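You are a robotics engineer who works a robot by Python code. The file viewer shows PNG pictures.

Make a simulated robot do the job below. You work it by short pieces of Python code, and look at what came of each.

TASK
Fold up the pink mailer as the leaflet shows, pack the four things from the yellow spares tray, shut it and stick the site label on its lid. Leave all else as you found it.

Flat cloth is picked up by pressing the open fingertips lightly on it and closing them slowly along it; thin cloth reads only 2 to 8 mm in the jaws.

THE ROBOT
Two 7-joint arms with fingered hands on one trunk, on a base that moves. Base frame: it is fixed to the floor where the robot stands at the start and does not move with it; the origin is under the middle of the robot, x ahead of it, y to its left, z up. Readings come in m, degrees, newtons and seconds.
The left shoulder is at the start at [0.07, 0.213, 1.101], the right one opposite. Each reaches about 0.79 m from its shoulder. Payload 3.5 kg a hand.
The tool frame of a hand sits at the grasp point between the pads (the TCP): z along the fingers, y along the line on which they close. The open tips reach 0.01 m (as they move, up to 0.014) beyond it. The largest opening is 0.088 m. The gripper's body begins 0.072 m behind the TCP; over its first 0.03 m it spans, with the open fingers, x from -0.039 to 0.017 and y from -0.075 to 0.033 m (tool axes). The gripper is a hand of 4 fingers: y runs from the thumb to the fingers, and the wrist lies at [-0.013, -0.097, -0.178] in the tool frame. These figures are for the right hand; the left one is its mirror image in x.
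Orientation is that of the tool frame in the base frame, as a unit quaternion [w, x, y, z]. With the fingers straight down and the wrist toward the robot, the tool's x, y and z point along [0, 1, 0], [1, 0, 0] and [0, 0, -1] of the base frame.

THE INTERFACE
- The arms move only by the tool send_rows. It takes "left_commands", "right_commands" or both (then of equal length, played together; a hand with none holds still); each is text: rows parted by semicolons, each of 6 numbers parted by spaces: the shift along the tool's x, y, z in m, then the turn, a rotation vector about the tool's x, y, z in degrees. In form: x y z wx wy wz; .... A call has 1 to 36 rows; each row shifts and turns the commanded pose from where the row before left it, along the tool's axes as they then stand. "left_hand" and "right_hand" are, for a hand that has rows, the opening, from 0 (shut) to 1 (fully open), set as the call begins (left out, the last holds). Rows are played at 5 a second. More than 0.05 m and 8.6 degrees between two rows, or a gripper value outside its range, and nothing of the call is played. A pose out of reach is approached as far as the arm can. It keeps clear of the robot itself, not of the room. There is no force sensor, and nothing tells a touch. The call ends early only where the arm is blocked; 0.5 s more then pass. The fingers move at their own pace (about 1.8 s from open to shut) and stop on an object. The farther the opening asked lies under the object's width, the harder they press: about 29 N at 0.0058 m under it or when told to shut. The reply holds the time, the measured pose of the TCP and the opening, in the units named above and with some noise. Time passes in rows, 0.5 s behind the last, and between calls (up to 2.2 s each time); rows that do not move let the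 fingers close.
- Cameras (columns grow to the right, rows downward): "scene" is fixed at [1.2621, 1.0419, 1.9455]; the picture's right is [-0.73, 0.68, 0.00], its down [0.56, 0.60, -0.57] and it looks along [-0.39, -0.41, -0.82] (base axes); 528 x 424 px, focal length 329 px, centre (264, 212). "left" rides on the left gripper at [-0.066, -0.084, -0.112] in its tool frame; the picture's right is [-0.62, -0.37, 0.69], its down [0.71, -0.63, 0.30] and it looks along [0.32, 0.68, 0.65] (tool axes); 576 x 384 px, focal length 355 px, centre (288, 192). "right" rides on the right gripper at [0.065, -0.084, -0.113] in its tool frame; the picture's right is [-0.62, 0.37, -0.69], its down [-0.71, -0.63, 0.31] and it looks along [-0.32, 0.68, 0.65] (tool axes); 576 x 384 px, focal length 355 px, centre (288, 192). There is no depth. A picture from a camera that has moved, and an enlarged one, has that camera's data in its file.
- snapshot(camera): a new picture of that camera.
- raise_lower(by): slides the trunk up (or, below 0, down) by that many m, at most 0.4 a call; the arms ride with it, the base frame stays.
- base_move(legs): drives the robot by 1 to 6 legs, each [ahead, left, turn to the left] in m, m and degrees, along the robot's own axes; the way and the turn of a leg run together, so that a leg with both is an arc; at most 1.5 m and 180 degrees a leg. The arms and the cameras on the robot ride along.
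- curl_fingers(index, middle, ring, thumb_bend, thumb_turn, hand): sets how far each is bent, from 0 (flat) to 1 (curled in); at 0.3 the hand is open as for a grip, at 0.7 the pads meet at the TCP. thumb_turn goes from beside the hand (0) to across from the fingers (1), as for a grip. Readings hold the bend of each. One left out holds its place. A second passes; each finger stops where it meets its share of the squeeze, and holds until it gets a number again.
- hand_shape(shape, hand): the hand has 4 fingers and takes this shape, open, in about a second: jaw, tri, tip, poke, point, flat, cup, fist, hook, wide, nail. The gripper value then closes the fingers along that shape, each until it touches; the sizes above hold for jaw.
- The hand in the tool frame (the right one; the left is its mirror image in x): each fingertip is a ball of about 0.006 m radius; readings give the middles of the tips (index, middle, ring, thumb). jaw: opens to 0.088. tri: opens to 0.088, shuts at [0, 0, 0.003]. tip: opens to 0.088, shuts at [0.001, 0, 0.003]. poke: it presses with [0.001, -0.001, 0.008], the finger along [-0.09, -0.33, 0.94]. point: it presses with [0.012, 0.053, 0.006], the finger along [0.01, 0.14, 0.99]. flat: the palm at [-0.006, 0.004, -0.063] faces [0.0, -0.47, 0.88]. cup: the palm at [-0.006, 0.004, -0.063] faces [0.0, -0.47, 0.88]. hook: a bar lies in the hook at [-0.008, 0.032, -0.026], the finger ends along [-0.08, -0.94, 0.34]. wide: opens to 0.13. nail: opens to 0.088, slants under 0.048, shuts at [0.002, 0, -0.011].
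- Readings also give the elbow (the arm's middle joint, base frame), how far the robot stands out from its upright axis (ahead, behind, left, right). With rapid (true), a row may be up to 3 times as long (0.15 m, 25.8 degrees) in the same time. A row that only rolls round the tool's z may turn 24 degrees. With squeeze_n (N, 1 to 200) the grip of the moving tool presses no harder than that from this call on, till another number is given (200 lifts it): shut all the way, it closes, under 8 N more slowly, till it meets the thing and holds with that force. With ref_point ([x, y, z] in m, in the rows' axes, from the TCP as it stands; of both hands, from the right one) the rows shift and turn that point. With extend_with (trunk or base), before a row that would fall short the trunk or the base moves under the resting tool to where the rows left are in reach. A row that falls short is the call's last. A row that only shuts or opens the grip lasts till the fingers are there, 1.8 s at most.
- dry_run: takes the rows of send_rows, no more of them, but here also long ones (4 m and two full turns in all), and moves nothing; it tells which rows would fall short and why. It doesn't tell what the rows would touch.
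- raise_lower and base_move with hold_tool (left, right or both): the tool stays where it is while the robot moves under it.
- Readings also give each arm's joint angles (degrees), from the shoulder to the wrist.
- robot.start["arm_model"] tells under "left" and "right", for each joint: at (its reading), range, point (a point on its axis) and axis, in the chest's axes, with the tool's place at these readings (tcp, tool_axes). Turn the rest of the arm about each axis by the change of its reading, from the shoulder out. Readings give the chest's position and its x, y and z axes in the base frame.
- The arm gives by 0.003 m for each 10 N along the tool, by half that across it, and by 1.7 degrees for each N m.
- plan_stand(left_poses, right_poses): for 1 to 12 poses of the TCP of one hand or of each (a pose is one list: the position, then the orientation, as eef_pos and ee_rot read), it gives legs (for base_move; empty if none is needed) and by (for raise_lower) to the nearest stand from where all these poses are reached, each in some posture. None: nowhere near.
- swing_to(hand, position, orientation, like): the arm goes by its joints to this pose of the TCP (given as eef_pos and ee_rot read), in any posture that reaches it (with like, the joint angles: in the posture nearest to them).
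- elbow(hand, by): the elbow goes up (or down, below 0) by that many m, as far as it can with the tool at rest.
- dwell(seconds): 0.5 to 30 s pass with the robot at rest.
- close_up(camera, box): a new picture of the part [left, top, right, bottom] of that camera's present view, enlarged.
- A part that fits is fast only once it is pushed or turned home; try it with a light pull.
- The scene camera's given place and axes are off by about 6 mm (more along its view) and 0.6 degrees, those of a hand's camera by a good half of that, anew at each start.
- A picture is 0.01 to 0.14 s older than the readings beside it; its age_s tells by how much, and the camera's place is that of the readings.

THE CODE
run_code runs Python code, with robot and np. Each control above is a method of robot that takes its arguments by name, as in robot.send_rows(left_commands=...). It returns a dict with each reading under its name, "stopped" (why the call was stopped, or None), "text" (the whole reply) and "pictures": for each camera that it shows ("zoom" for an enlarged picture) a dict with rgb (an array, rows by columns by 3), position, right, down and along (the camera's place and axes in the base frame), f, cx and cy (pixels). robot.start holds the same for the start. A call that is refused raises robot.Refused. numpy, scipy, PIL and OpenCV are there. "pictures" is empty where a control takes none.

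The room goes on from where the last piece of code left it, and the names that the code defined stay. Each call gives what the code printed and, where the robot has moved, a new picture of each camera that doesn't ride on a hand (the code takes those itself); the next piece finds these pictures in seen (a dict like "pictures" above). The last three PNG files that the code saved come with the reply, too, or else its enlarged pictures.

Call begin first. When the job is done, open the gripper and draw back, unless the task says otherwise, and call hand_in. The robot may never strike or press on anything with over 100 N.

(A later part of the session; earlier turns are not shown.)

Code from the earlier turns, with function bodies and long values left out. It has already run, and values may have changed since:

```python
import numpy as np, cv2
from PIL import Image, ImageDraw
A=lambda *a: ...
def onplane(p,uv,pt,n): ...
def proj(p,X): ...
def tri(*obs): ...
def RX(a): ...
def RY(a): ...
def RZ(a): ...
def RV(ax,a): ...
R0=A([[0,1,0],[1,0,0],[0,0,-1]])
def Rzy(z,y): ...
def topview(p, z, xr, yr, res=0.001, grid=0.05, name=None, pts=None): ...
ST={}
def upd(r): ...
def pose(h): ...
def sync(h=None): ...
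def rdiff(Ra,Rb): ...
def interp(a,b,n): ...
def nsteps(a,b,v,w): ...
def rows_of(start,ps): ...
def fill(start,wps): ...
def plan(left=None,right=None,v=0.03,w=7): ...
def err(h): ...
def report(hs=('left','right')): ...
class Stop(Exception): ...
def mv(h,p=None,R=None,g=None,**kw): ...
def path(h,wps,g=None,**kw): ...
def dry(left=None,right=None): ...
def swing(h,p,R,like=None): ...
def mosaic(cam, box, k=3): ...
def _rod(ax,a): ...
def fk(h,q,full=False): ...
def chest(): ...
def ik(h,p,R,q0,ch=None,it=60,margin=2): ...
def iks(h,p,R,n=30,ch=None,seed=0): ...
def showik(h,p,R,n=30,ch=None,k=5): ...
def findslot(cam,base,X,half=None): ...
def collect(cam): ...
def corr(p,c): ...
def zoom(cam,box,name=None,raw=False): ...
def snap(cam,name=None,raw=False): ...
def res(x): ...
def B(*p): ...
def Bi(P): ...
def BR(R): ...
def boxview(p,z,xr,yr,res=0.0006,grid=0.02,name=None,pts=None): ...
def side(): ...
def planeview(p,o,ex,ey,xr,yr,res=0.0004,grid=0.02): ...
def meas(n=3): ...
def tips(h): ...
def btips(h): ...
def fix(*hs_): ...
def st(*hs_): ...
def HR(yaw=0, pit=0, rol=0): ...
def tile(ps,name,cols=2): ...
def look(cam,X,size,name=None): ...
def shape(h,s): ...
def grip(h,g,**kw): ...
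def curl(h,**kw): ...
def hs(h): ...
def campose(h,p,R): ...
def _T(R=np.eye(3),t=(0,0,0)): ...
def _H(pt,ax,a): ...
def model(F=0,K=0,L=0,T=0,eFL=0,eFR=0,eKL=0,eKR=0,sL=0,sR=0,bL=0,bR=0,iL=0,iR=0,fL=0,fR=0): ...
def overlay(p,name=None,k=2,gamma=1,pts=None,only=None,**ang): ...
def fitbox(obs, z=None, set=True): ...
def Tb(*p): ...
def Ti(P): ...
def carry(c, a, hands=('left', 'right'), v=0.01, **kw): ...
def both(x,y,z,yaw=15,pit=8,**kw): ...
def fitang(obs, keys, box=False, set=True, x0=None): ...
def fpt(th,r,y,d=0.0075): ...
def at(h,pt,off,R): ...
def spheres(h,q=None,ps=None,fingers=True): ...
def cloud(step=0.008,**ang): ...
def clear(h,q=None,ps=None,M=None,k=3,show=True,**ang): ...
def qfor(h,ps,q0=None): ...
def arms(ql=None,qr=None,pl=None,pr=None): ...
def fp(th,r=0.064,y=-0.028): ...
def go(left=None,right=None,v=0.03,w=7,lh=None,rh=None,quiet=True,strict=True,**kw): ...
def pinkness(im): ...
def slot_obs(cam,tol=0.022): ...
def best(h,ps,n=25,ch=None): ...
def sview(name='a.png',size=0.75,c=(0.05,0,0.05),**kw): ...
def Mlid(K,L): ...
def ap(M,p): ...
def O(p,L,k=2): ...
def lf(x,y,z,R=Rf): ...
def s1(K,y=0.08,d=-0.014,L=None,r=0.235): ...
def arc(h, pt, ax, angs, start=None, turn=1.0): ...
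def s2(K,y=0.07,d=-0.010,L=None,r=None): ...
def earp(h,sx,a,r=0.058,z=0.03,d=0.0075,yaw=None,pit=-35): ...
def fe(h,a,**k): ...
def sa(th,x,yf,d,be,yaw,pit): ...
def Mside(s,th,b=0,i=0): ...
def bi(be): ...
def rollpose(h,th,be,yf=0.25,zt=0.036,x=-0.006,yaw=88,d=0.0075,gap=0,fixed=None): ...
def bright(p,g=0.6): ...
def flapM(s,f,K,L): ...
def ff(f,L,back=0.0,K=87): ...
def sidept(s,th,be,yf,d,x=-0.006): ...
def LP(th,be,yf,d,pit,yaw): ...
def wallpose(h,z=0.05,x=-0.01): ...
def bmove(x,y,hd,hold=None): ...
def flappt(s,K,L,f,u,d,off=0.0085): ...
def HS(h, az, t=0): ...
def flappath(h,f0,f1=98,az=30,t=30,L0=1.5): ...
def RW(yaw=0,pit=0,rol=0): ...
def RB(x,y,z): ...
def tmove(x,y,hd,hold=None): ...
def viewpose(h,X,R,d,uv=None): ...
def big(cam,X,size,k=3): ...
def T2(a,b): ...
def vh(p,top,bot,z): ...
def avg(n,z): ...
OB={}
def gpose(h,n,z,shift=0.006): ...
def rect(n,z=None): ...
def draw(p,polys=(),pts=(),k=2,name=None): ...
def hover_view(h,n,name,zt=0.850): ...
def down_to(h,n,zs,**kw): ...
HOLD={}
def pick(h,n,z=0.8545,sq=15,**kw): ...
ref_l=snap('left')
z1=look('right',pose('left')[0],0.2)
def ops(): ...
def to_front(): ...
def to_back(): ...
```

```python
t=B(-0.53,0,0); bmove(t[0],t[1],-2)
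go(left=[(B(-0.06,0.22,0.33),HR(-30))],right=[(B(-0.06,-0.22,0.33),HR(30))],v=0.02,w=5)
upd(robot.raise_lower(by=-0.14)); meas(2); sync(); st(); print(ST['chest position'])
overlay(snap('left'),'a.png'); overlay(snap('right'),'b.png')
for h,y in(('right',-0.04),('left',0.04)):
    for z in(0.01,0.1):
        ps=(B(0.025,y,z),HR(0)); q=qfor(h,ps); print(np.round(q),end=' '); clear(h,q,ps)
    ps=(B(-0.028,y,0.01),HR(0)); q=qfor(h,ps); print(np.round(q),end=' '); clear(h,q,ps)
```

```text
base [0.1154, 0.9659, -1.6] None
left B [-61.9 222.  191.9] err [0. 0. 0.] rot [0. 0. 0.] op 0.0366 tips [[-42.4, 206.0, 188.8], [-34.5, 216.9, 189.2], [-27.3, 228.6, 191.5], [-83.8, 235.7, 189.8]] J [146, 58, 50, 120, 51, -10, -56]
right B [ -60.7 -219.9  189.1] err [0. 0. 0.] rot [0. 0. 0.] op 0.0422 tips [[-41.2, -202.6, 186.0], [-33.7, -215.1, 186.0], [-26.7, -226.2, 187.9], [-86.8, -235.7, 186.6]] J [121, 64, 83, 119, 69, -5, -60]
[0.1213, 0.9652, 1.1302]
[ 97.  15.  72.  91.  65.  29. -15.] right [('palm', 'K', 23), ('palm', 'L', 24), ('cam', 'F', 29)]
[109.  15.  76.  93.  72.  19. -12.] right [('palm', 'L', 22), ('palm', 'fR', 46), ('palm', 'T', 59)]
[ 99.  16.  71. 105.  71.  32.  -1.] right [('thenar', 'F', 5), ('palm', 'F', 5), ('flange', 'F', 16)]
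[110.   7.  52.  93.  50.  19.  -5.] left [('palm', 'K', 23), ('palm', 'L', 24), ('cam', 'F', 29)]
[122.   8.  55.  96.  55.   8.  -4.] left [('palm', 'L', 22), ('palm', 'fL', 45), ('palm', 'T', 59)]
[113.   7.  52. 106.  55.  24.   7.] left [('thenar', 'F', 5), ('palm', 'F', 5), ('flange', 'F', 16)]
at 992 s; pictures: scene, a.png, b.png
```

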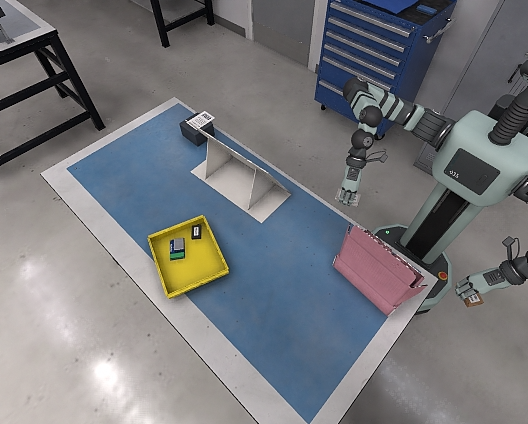

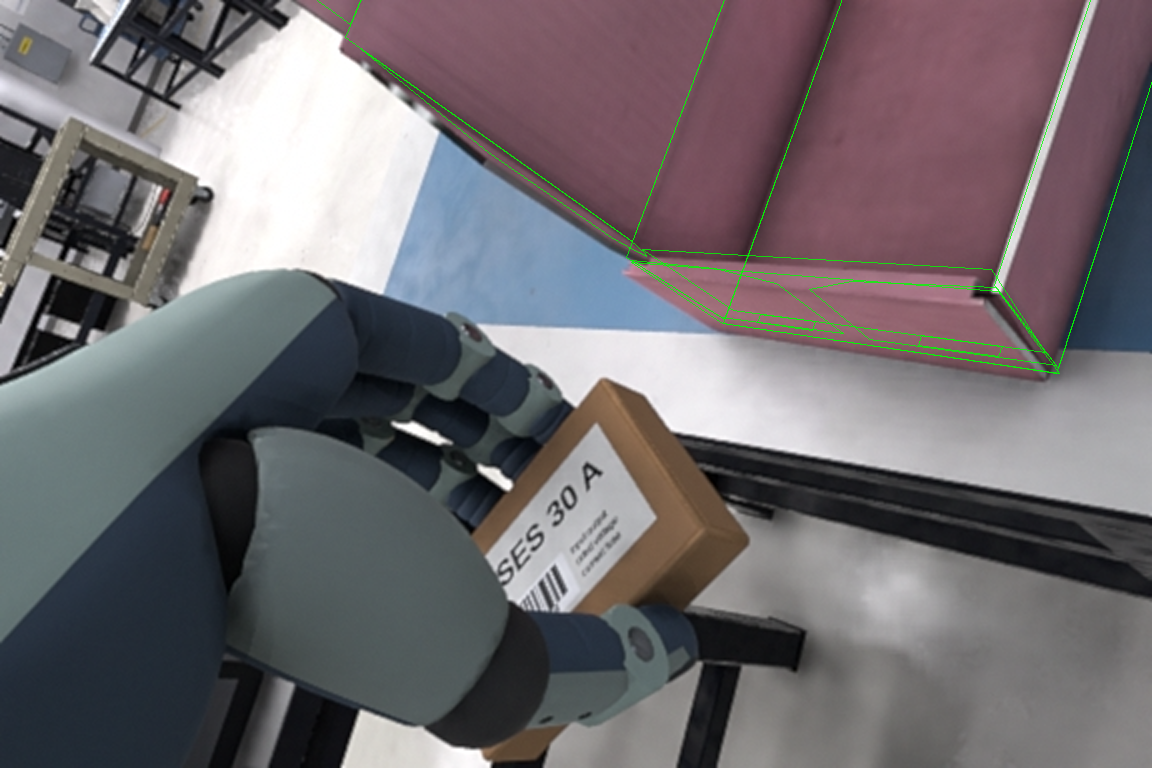

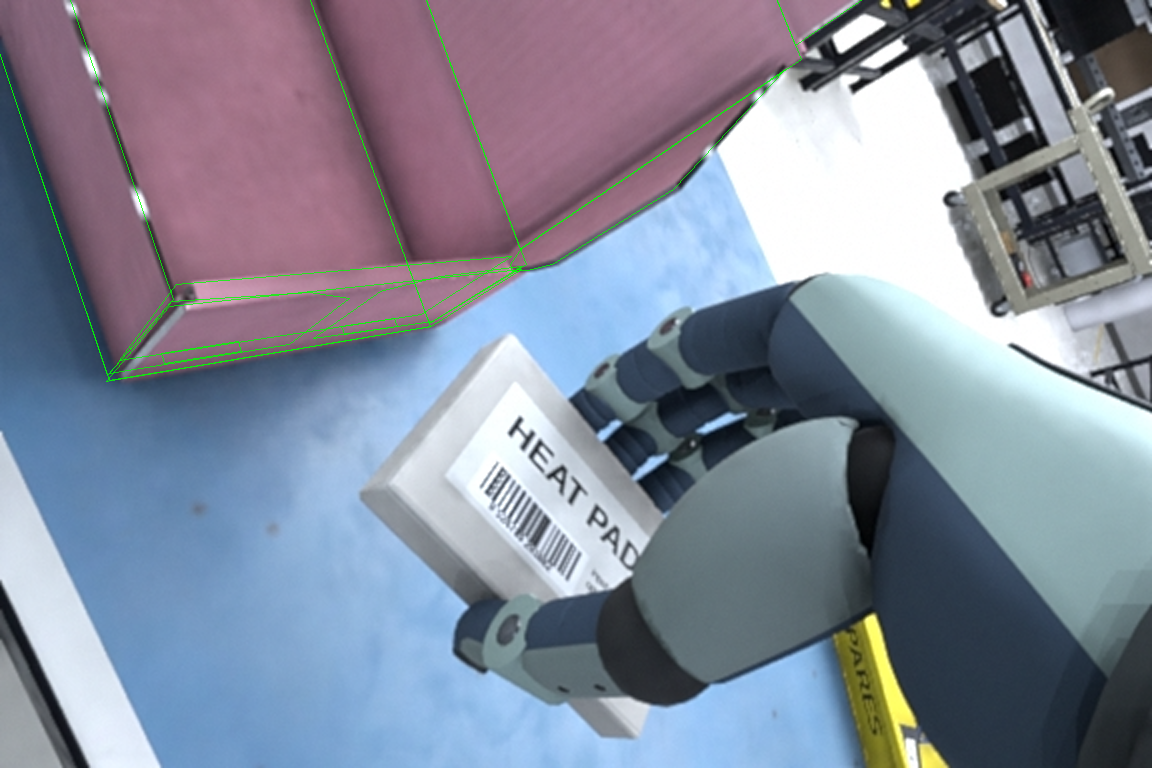

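```python
print(HOLD)
go(left=[(B(-0.05,0.13,0.14),HR(-12)),(B(-0.01,0.042,0.125),HR(0)),(B(0.008,0.042,0.1),HR(0)),(B(0.012,0.042,0.04),HR(0))],v=0.015,w=4); fix('left')
go(left=[(B(0.026,0.042,0.02),HR(0))],v=0.005); meas(2); st('left')
snap('left','a.png'); overlay(snap('right'),'b.png');
```

```text
{'right': {'n': 'heat', 'z': np.float64(0.010399999999999965)}, 'left': {'n': 'fuse', 'z': np.float64(0.01100000000000001)}}
left B [26.5 40.8 21.8] err [ 0.5 -1.2  1.8] rot [-0.3 -0.5  0.1] op 0.0374 tips [[51.7, 36.2, 18.8], [52.8, 50.1, 19.3], [51.1, 64.2, 21.5], [0.7, 41.1, 20.3]] J [113, 6, 50, 95, 49, 17, -3]
at 1002 s; pictures: scene, a.png, b.png
```

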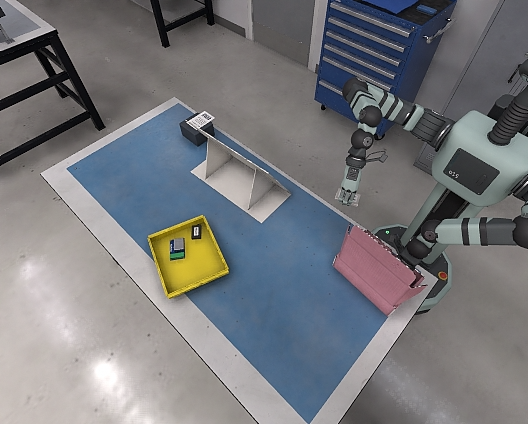

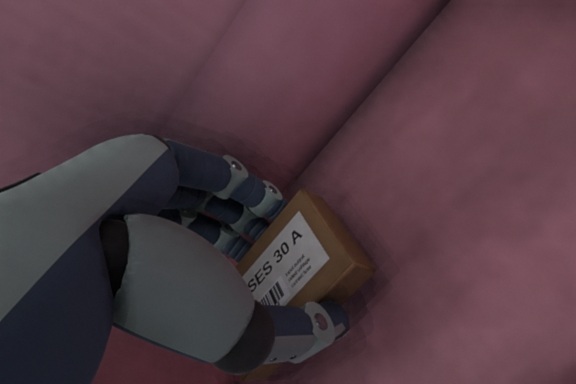

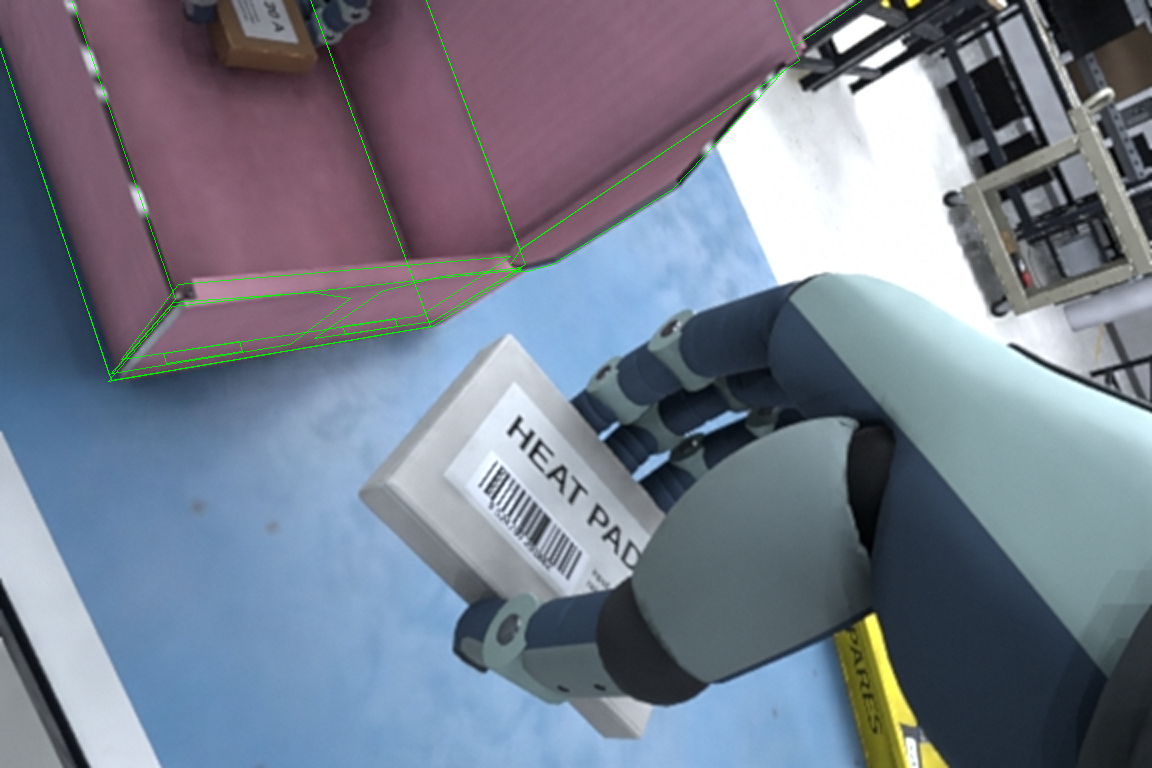

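```python
go(left=[(B(0.026,0.042,0.009),HR(0))],v=0.003); st('left'); grip('left',0.54); st('left')
go(left=[(B(0.026,0.042,0.03),HR(0)),(B(0.012,0.042,0.05),HR(0)),(B(0.005,0.042,0.11),HR(0)),(B(-0.05,0.13,0.14),HR(-15)),(B(-0.07,0.2,0.15),HR(-50))],v=0.012,w=5)
go(right=[(B(-0.05,-0.13,0.14),HR(12)),(B(-0.01,-0.046,0.125),HR(0)),(B(0.008,-0.046,0.1),HR(0)),(B(0.012,-0.046,0.04),HR(0))],v=0.015,w=4); fix('right')
go(right=[(B(0.024,-0.046,0.02),HR(0))],v=0.005); meas(2); st('right')
snap('right','a.png'); overlay(snap('left'),'b.png');
```

```text
left B [27.5 40.7 11.1] err [ 1.5 -1.3  2.1] rot [-0.3 -0.4  0.1] op 0.037 tips [[52.7, 36.2, 8.1], [53.3, 51.4, 9.0], [52.9, 63.5, 10.5], [1.4, 41.5, 8.2]] J [112, 6, 49, 94, 48, 18, -3]
left B [27.2 40.6 10.9] err [ 1.2 -1.4  1.9] rot [-0.3 -0.5  0.1] op 0.0495 tips [[57.1, 35.7, 7.7], [56.5, 50.4, 7.9], [57.6, 63.8, 10.8], [-5.9, 41.8, 8.3]] J [112, 6, 49, 94, 48, 18, -3]
right B [ 25.2 -45.6  18.5] err [ 1.2  0.4 -1.5] rot [ 0.2 -0.1 -0.1] op 0.042 tips [[51.0, -40.4, 15.9], [52.0, -56.0, 16.0], [52.2, -69.1, 17.8], [-5.7, -45.2, 14.8]] J [108, 13, 59, 95, 56, 22, -9]
at 1020 s; pictures: scene, a.png, b.png
```

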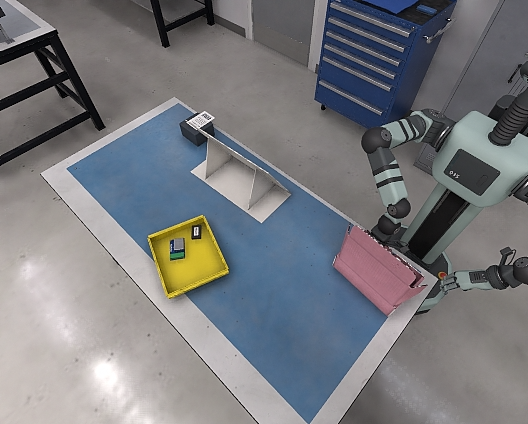

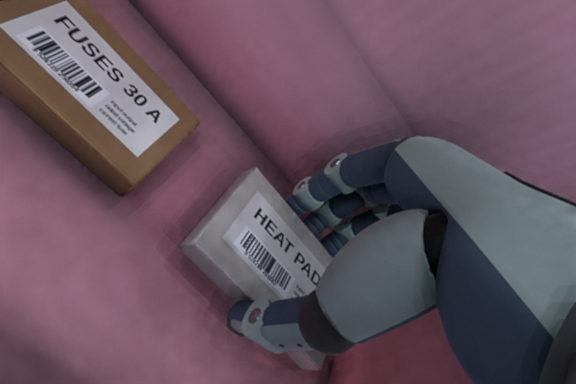

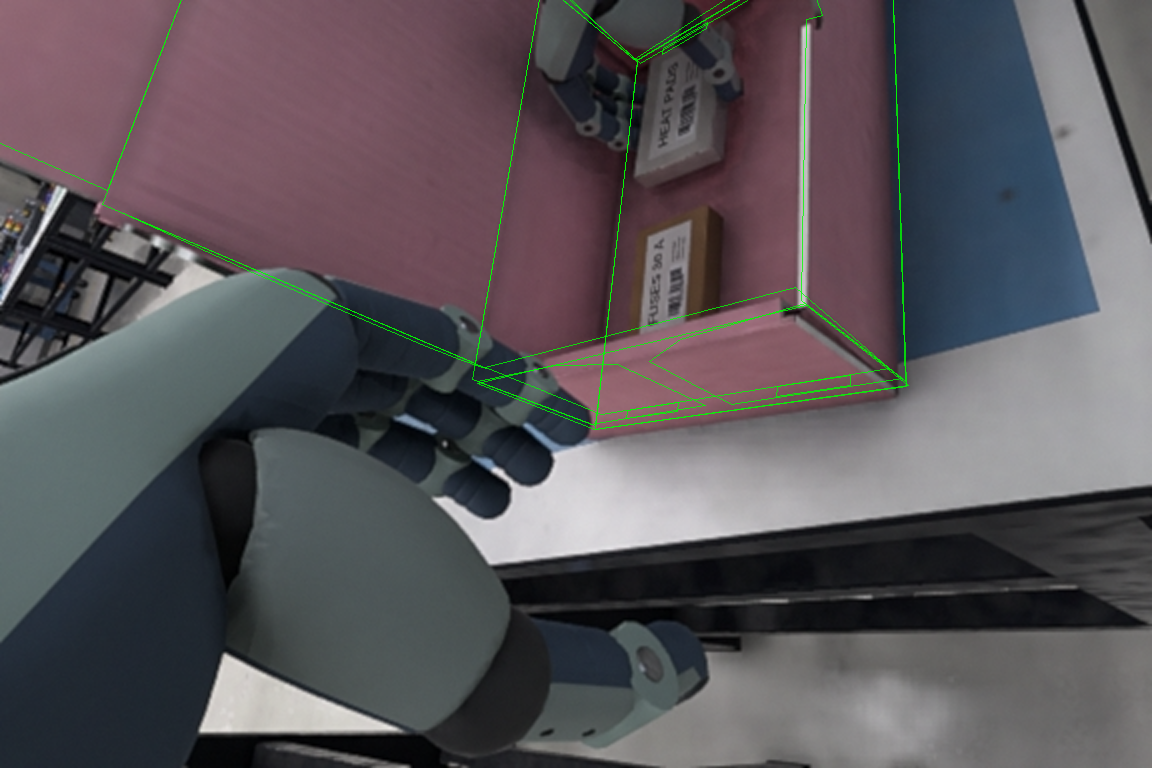

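```python
go(right=[(B(0.025,-0.046,0.012),HR(0))],v=0.003); st('right'); grip('right',0.6); st('right')
go(right=[(B(0.025,-0.046,0.03),HR(0)),(B(0.012,-0.046,0.05),HR(0)),(B(0.0,-0.046,0.11),HR(0)),(B(-0.02,-0.046,0.12),HR(55))],v=0.012,w=5,squeeze_n=200)
shape('right','poke'); meas(2); hs('right'); p=snap('right','a.png')
Image.fromarray(np.hstack([np.asarray(boxview(q,0.012,(-0.09,0.09),(-0.13,0.13),0.0004,0.02)) for q in(p,snap('left'))])).save('b.png')
for y in(-0.052,0.055):
    for x in(-0.018,0.012):
        ps=(B(x,y,0.0095),HR(60)); clear('right',qfor('right',ps),ps)
```

```text
right B [ 27.1 -45.7  10.7] err [ 2.1  0.3 -1.3] rot [ 0.2 -0.1 -0.1] op 0.042 tips [[52.9, -40.6, 8.2], [53.9, -56.2, 8.3], [54.1, -69.3, 10.0], [-3.8, -45.4, 7.1]] J [106, 13, 60, 94, 56, 23, -10]
right B [ 26.6 -45.3  10.9] err [ 1.6  0.7 -1.1] rot [ 0.2 -0.1 -0.1] op 0.0546 tips [[58.6, -40.0, 7.6], [58.1, -56.0, 8.0], [57.7, -69.7, 11.7], [-9.1, -44.6, 8.4]] J [106, 13, 60, 94, 56, 23, -9]
right poke 0.0002 [0.71, 0.93, 0.95, 1.0, 1.0] [[2.0, 1.1, 2.3], [-7.4, -2.2, -38.5], [-21.2, -5.6, -46.2], [5.8, -2.4, -34.0]]
right [('palm', 'iR', 14), ('flange', 'iR', 16), ('flange', 'sR', 18)]
right [('J7', 'fR', 4), ('J6', 'fR', 5), ('flange', 'fR', 12)]
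right [('palm', 'iL', 26), ('thenar', 'F', 27), ('flange', 'F', 32)]
right [('palm', 'iL', 26), ('palm', 'K', 27), ('palm', 'L', 27)]
at 1030 s; pictures: scene, a.png, b.png
```

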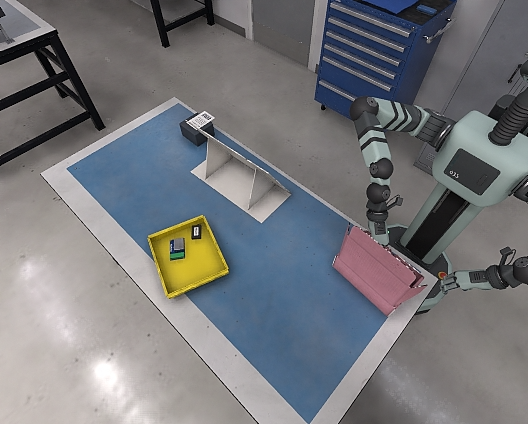

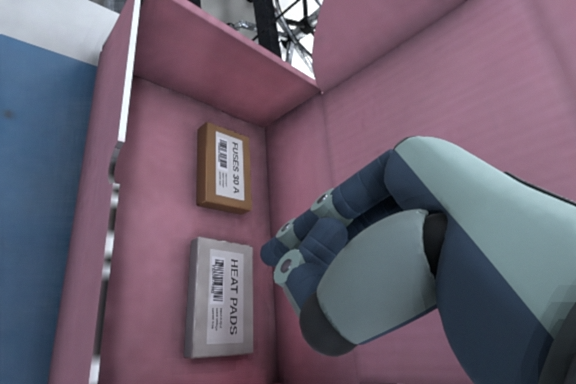

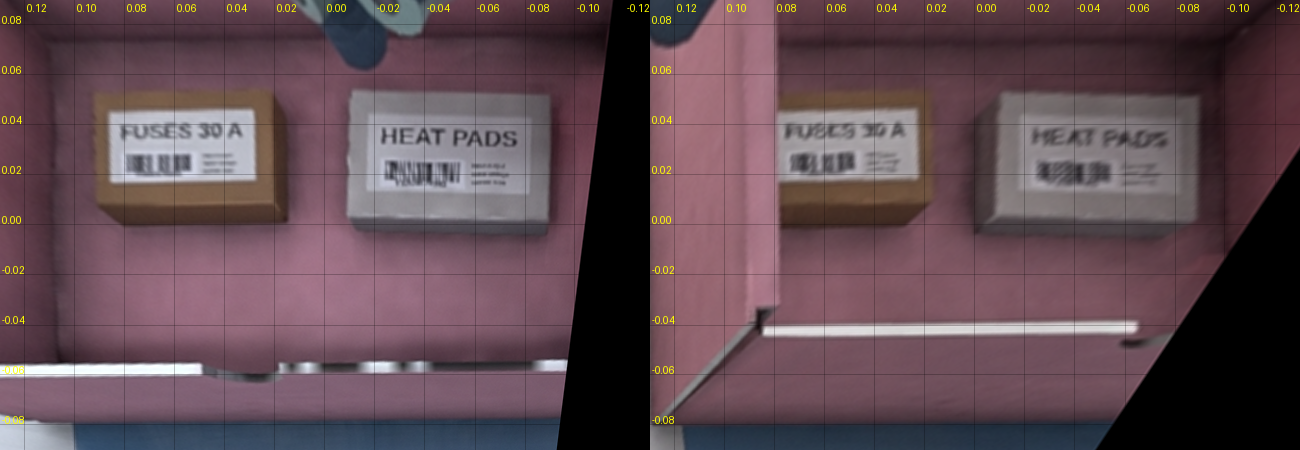

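```python
for y,x1,yaw in((-0.05,0.012,35),(0.055,0.017,50)):
    for x in(-0.014,x1):
        ps=(B(x,y,0.0105),HR(yaw)); clear('right',qfor('right',ps),ps)
go(right=[(B(-0.014,-0.05,0.11),HR(35)),(B(-0.014,-0.05,0.03),HR(35))],v=0.015,w=5); fix('right')
go(right=[(B(-0.014,-0.05,0.0105),HR(35)),(B(0.012,-0.05,0.0105),HR(35))],v=0.004); st('right')
go(right=[(B(-0.012,-0.05,0.012),HR(35)),(B(-0.012,0.054,0.012),HR(50)),(B(-0.01,0.054,0.0105),HR(50))],v=0.01); go(right=[(B(0.017,0.054,0.0105),HR(50))],v=0.004); st('right')
go(right=[(B(0.0,0.05,0.02),HR(50)),(B(-0.01,0.0,0.06),HR(50)),(B(-0.02,-0.046,0.12),HR(55))],v=0.015)
p=snap('right','a.png')
Image.fromarray(np.hstack([np.asarray(boxview(q,0.012,(-0.09,0.09),(-0.13,0.13),0.0004,0.02)) for q in(p,snap('left'))])).save('b.png')
```

```text
right [('palm', 'iR', 20), ('flange', 'iR', 21), ('flange', 'F', 23)]
right [('palm', 'iR', 20), ('flange', 'iR', 22), ('flange', 'sR', 25)]
right [('thenar', 'F', 27), ('palm', 'iL', 28), ('flange', 'F', 29)]
right [('palm', 'K', 21), ('palm', 'L', 21), ('palm', 'iL', 27)]
right B [ 11.8 -49.7  11.4] err [-0.2  0.3  0.9] rot [-0.2 -0.1 -0.1] op 0.0002 tips [[10.5, -48.2, 8.3], [14.1, -56.9, 49.9], [19.2, -70.1, 57.7], [6.6, -47.2, 44.7]] J [104, 27, 59, 100, 34, 14, -55]
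right B [17.8 55.7 11.8] err [0.8 1.7 1.3] rot [-0.1 -0.2 -0.2] op 0.0002 tips [[16.1, 56.8, 8.7], [21.9, 49.3, 50.3], [30.2, 37.8, 58.1], [12.2, 56.7, 45.1]] J [102, 11, 62, 85, 32, 3, -62]
at 1045 s; pictures: scene, a.png, b.png
```

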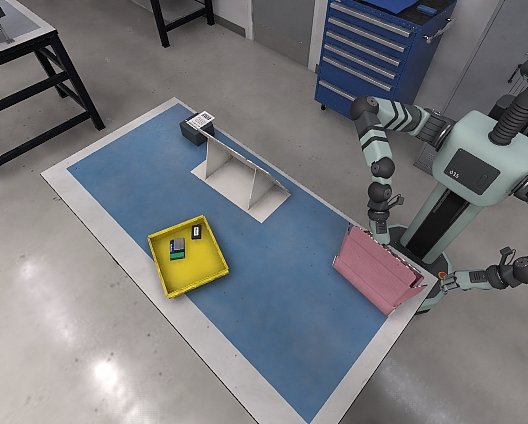

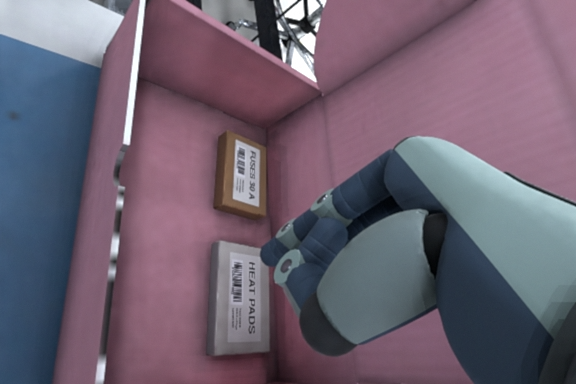

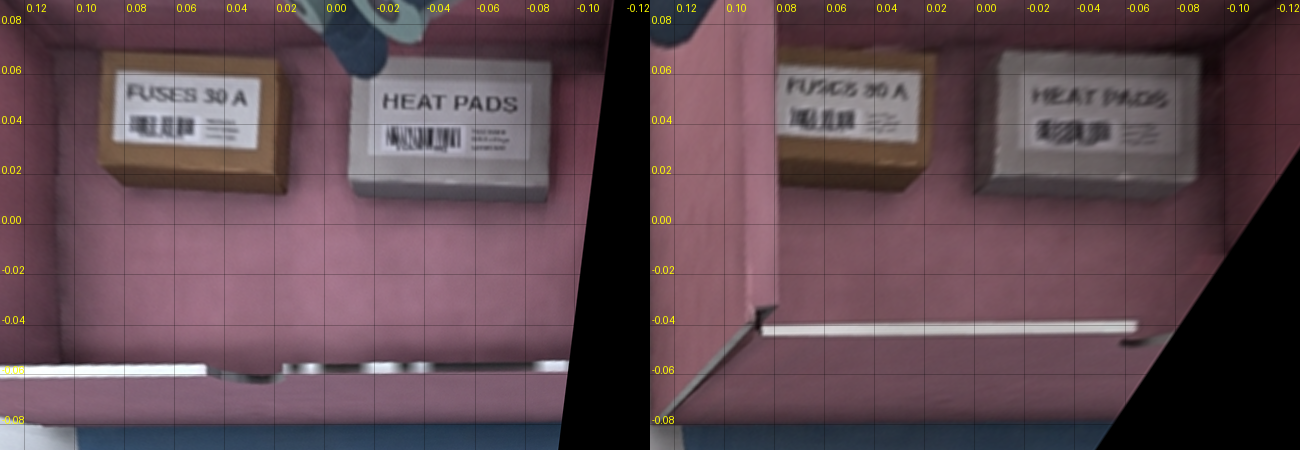

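```python
go(right=[(B(-0.06,-0.10,0.14),HR(40)),(B(-0.06,-0.22,0.2),HR(25))],left=[(B(-0.07,0.22,0.17),HR(-40)),(B(-0.06,0.22,0.2),HR(-25))],v=0.025)
shape('right','jaw')
upd(robot.raise_lower(by=0.14)); meas(1); sync()
go(left=[(RB(0.50,0.2,1.2),RW(-20,0))],right=[(RB(0.50,-0.2,1.2),RW(20,0))],v=0.025); st()
to_back()
tmove(1.075,-0.80,180)
upd(robot.raise_lower(by=-0.13)); meas(2); sync(); print(ST['chest position'])
for h,n in(('left','can'),('right','conv')):
    q,e=ik(h,*gpose(h,n,0.853),ST[h+'_joint angles'],None,200); print(h,n,np.round(q),round(e,4))
```

```text
left B [-34.6 205.3 357.5] err [ 0.8  0.6 -0.5] rot [0.1 0.1 0.1] op 0.047 tips [[-8.1, 190.7, 353.9], [-3.7, 204.7, 354.3], [1.8, 216.9, 357.3], [-62.6, 215.5, 355.3]] J [147, 48, 51, 115, 53, -9, -42]
right B [ -34.  -193.8  358.1] err [-1.5  1.5  0.1] rot [-0.2 -0.1 -0. ] op 0.0822 tips [[9.7, -172.5, 357.1], [15.8, -185.1, 355.9], [20.7, -198.1, 358.4], [-80.5, -211.2, 357.5]] J [138, 51, 65, 114, 62, -6, -44]
base [0.0895, 0.7819, 4.0] None
base [0.1778, -0.4009, 3.6] None
base [0.6081, -0.78, 93.7] None
base [1.3479, -0.7344, 93.8] None
base [1.7379, -0.3133, -177.6] None
base [1.6845, 0.3858, -176.5] None
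base [1.6165, 0.3853, -176.2] None
[1.6148, 0.3849, 1.1403]
left can [108.  11.  52.  96.  29.  14. -42.] 0.0
right conv [ 87. -21.  77.  20.  80.  27.  -6.] 0.0003
at 1090 s; pictures: scene
```

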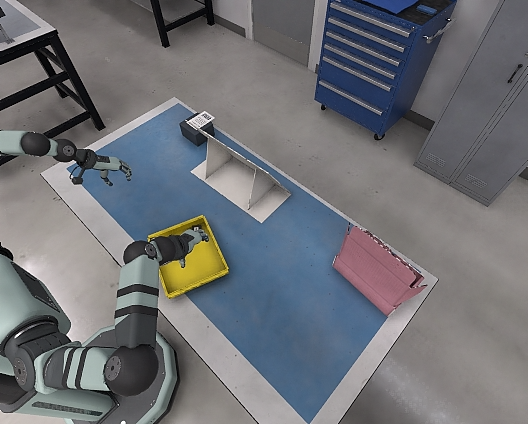

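```python
def chest_at(x,y,hd,z):
    t=Tb(A(x,y,0)); return (A(t[0],t[1],z),RZ(hd+3.7))
for x,y,hd in((1.075,-0.95,180),(1.075,-1.0,165),(1.075,-0.95,155),(1.075,-0.9,145),(1.075,-0.85,150)):
    ch=chest_at(x,y,hd,1.12)
    for h,n in(('right','conv'),('right','can'),('left','can'),('left','conv')):
        q,e=ik(h,*gpose(h,n,0.853),[110,15,55,95,40,10,-20],ch,200); print((x,y,hd),h,n,np.round(q),round(e,4))
```

```text
(1.075, -0.95, 180) right conv [106.   8.  51.  72.  70.  10.  16.] 0.0001
(1.075, -0.95, 180) right can [112.  15.  52. 101.  74.  17.  30.] 0.0001
(1.075, -0.95, 180) left can [106. -16.  57.  70.  38.   4. -33.] 0.0002
(1.075, -0.95, 180) left conv [ 91. -21.  69.  33.  41.  -7. -68.] 0.006
(1.075, -1.0, 165) right conv [101.  -9.  51.  49.  63.   3.  -0.] 0.0002
(1.075, -1.0, 165) right can [109.   4.  55.  87.  66.  16.  14.] 0.0
(1.075, -1.0, 165) left can [107.  -5.  56.  77.  42.   9. -25.] 0.0
(1.075, -1.0, 165) left conv [100.  -9.  50.  51.  33.  -8. -42.] 0.0
(1.075, -0.95, 155) right conv [ 70. -21. 130.  32.  31.  76. -86.] 0.0002
(1.075, -0.95, 155) right can [105. -17.  59.  69.  67.  10.   9.] 0.0
(1.075, -0.95, 155) left can [112.  17.  51. 101.  42.  19. -20.] 0.0
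(1.075, -0.95, 155) left conv [108.  17.  48.  81.  32.   6. -40.] 0.0
(1.075, -0.9, 145) right conv [ 59. -21. 121.  54.  25.  77. -86.] 0.063
(1.075, -0.9, 145) right can [  50.  -21.  122.   68.   17.   91. -101.] 0.0137
(1.075, -0.9, 145) left can [119.  40.  44. 119.  44.  28. -22.] 0.0002
(1.075, -0.9, 145) left conv [116.  42.  42. 100.  32.  14. -43.] 0.0002
(1.075, -0.85, 150) right conv [ 57. -21. 122.  57.  27.  83. -82.] 0.0642
(1.075, -0.85, 150) right can [ 50. -21. 120.  70.  15.  95. -98.] 0.0157
(1.075, -0.85, 150) left can [120.  43.  43. 121.  40.  27. -29.] 0.0
(1.075, -0.85, 150) left conv [117.  43.  41. 102.  30.  12. -48.] 0.0002
at 1090 s; pictures: none, as the robot has not moved
```

```python
tmove(1.075,-0.95,180); upd(robot.raise_lower(by=-0.02)); meas(1); sync()
w=[(A(1.06,0.39,1.0),RW(-10,0)),gpose('right','conv',0.96,shift=-0.014),gpose('right','conv',0.895,shift=-0.014)]
dry(right=w); go(right=w,rh=0.5,v=0.02,w=5); fix('right'); meas(2); st('right'); arms()
hover_view('right','conv','a.png'); T=tips('right'); T0=T.copy(); T0[:,2]=0.85
draw(look('scene',OB['conv']['c'],0.25),[rect('conv')],list(T)+list(T0),2,'b.png');
```

```text
base [1.6225, 0.2335, -176.4] None
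every row is in reach
right fingertips at the last pose, as now bent (base frame): [[0.976, 0.407, 0.893], [0.984, 0.419, 0.892], [0.993, 0.43, 0.895], [1.057, 0.35, 0.894]]
right B [ 387.  -551.7   53.2] err [-0.7  0.4  0.1] rot [-0.1 -0.   0.1] op 0.0435 tips [[362.1, -539.4, 48.6], [369.5, -527.3, 50.4], [377.2, -515.4, 53.2], [410.2, -568.5, 50.0]] J [118, 9, 42, 84, 65, 2, 22]
arms 224 ('cam', 'fore')
at 1102 s; pictures: scene, a.png, b.png
```

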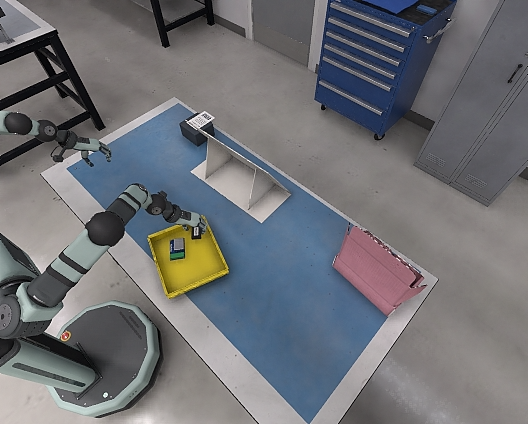

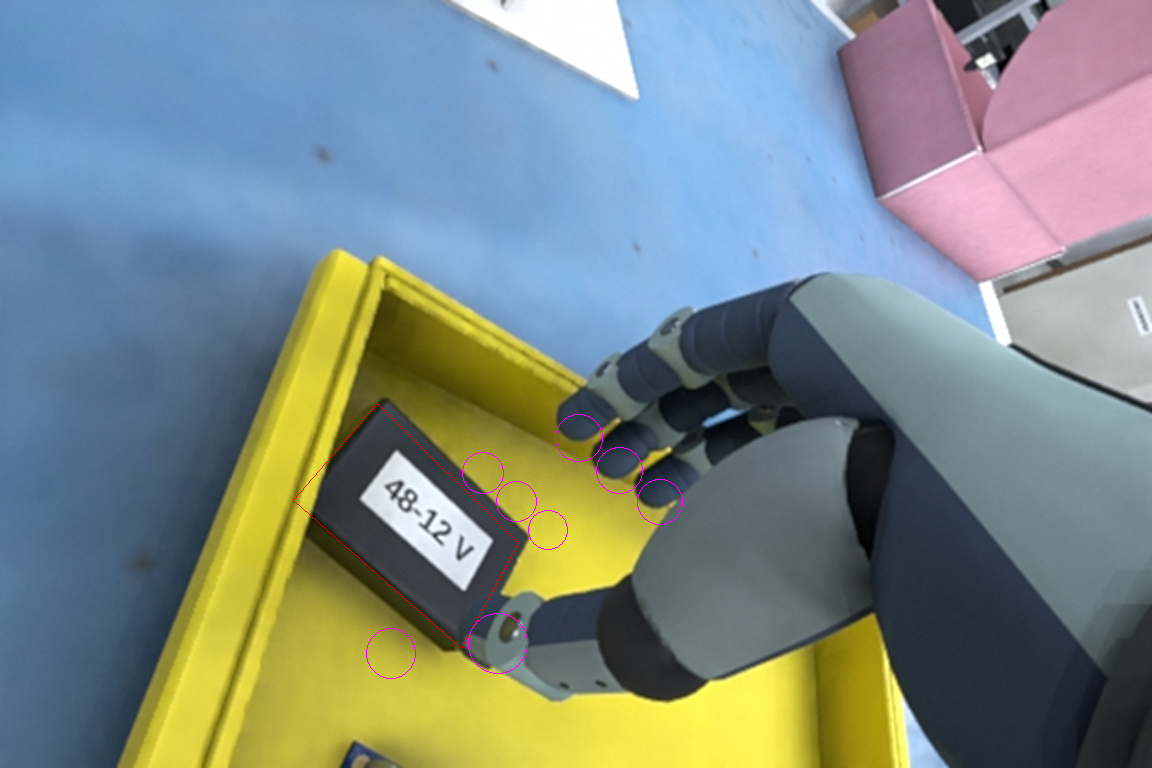

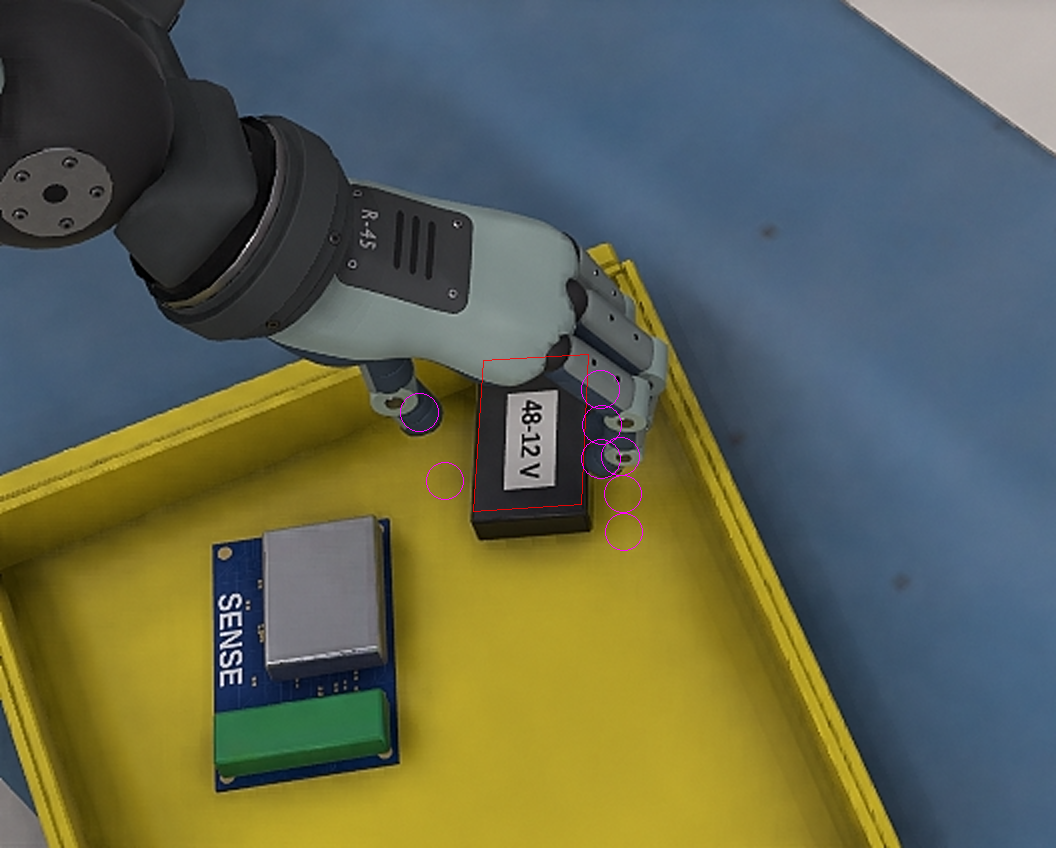

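```python
OB['conv']['c']+=RZ(141.5)@A(0.0015,0,0)
down_to('right','conv',[0.865,0.8545],shift=-0.014)
grip('right',0,squeeze_n=12); grip('right',0); print(ST['right_opening'],ST['right_bend'])
go(right=[gpose('right','conv',0.859,shift=-0.014)],v=0.003)
OB['conv']['c']+=RZ(51.5)@A(0.045,-0.003,0)
go(right=[gpose('right','conv',0.859,shift=-0.014),gpose('right','conv',0.854,shift=-0.014)],v=0.005)
grip('right',0.52); go(right=[gpose('right','conv',0.885,shift=-0.014),gpose('right','conv',0.885,shift=0.005)],v=0.008); meas(2)
hover_view('right','conv','a.png');
```

```text
z 0.865 err [-2.2  0.6  0.5] tips z [0.861  0.8627 0.8655 0.8624]
z 0.8545 err [-2.6 -1.   1.5] tips z [0.8515 0.8533 0.8561 0.8529]
0.0317 [0.56, 0.56, 0.61, 0.55, 1.0]
at 1116 s; pictures: scene, a.png
```

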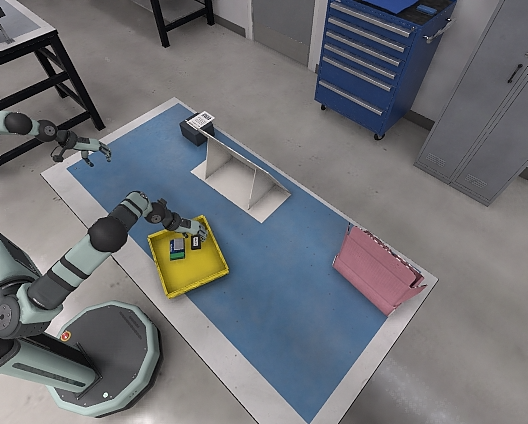

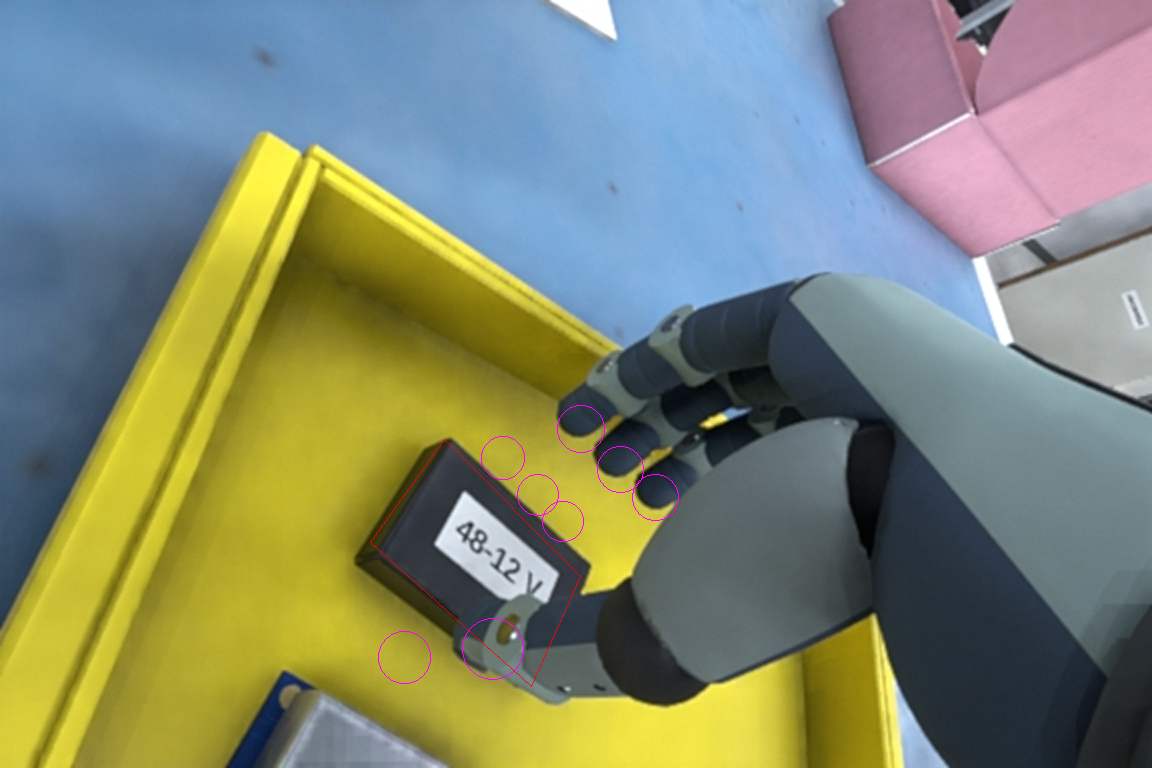

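```python
go(right=[gpose('right','conv',0.86,shift=0.005)],v=0.008)
pick('right','conv',z=0.854,shift=0.005); ref_r=snap('right')
go(right=[(RB(0.52,-0.25,0.99),RW(-20,0)),(RB(0.50,-0.38,1.02),RW(5,0))],v=0.02,w=5)
ps=gpose('left','can',0.895,shift=0.012); arms(qfor('left',ps),None,ps,None)
go(left=[gpose('left','can',0.97,shift=0.012),ps],lh=0.52,v=0.025); fix('left'); meas(2); st('left')
hover_view('left','can','a.png',zt=0.852); T=tips('left'); T0=T.copy(); T0[:,2]=0.852
draw(look('right',OB['can']['c'],0.2),[rect('can')],list(T)+list(T0),2,'b.png');
```

```text
open 0.0304 [0.56, 0.56, 0.56, 0.55, 1.0] [[5.7, 20.9, 3.3], [-8.9, 22.4, 2.4], [-22.8, 21.3, 0.4], [0.4, -22.6, 3.3]]
open 0.0302
arms 144 ('cam', 'cam')
left B [ 467.1 -551.    53.5] err [-0.5 -0.5  0.5] rot [ 0.2  0.1 -0.1] op 0.046 tips [[444.9, -531.5, 50.1], [436.8, -545.1, 50.5], [430.6, -556.3, 53.7], [492.5, -566.5, 51.2]] J [114, -16, 58, 75, 38, 0, -27]
at 1134 s; pictures: scene, a.png, b.png
```

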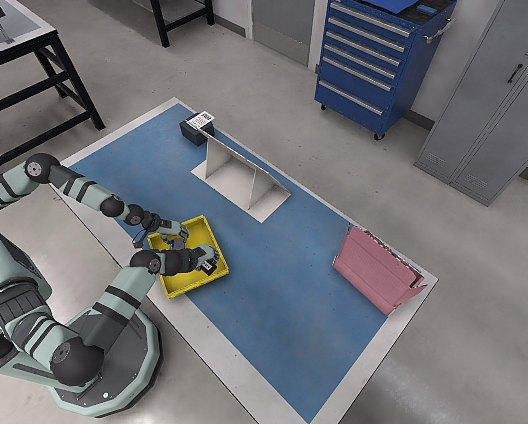

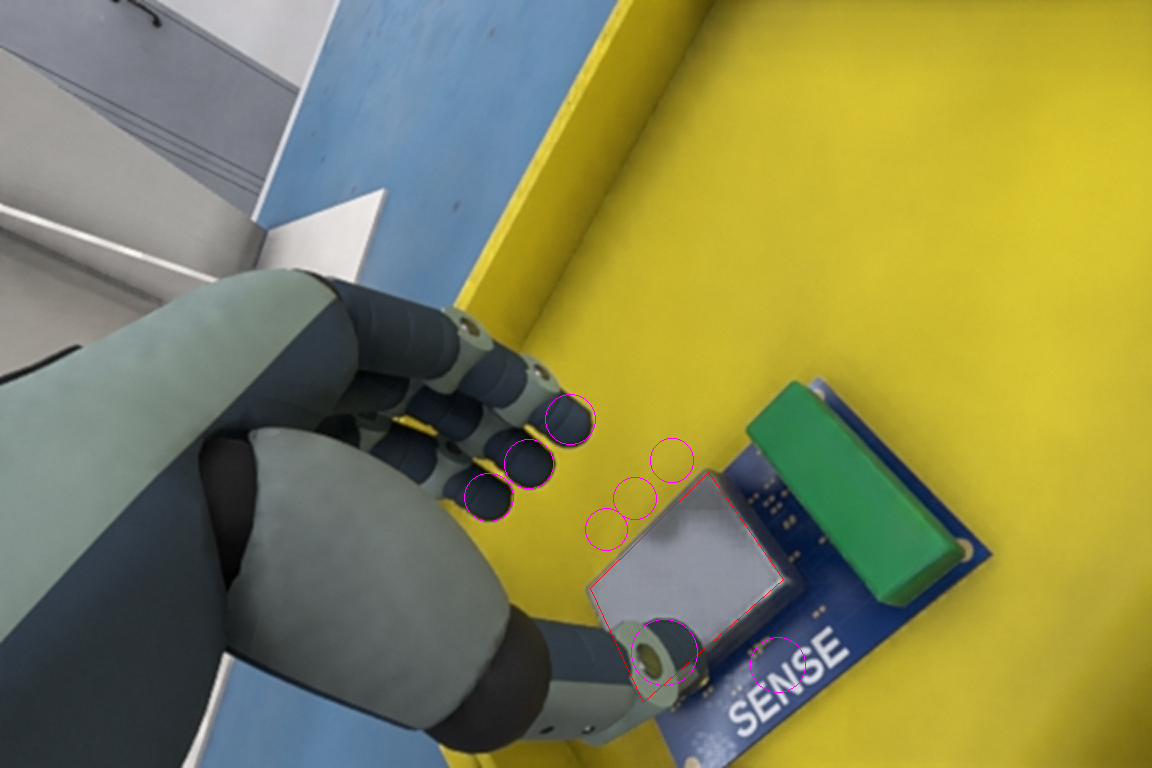

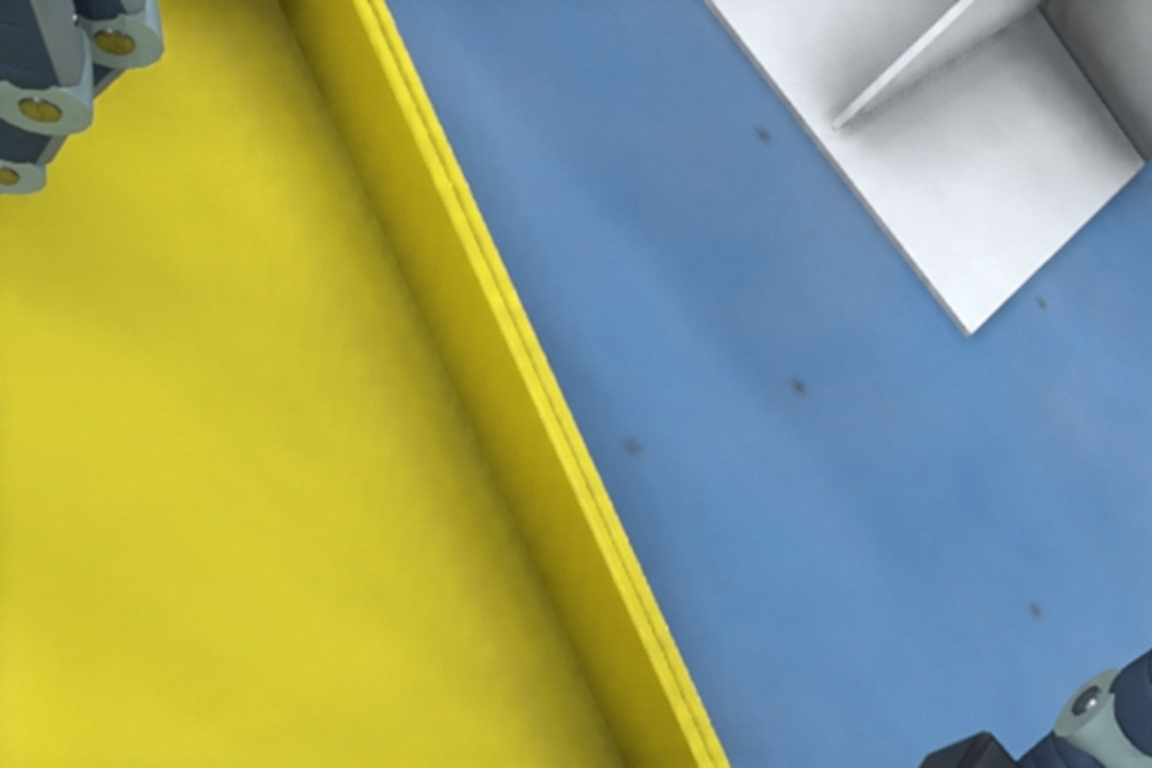

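```python
def gpose(h,n,z,shift=0.006,rol=0):
    o=OB[n]; R=RZ(o['hd'])@RX(rol)@R0; s=1 if h=='right' else -1
    return (A(o['c'][0],o['c'][1],z)+RZ(o['hd'])@A(0,s*shift,0),R)
down_to('left','can',[0.865,0.857,0.855],shift=0.013,rol=-4)
hover_view('left','can','a.png',zt=0.852);
```

```text
z 0.865 err [ 0.9 -1.7  0.2] tips z [0.8621 0.8614 0.8638 0.8631]
z 0.857 err [ 0.2 -1.7 -0. ] tips z [0.8538 0.8531 0.8555 0.8548]
z 0.855 err [ 1.3 -1.3 -0. ] tips z [0.8518 0.8511 0.8534 0.8535]
at 1140 s; pictures: scene, a.png
```

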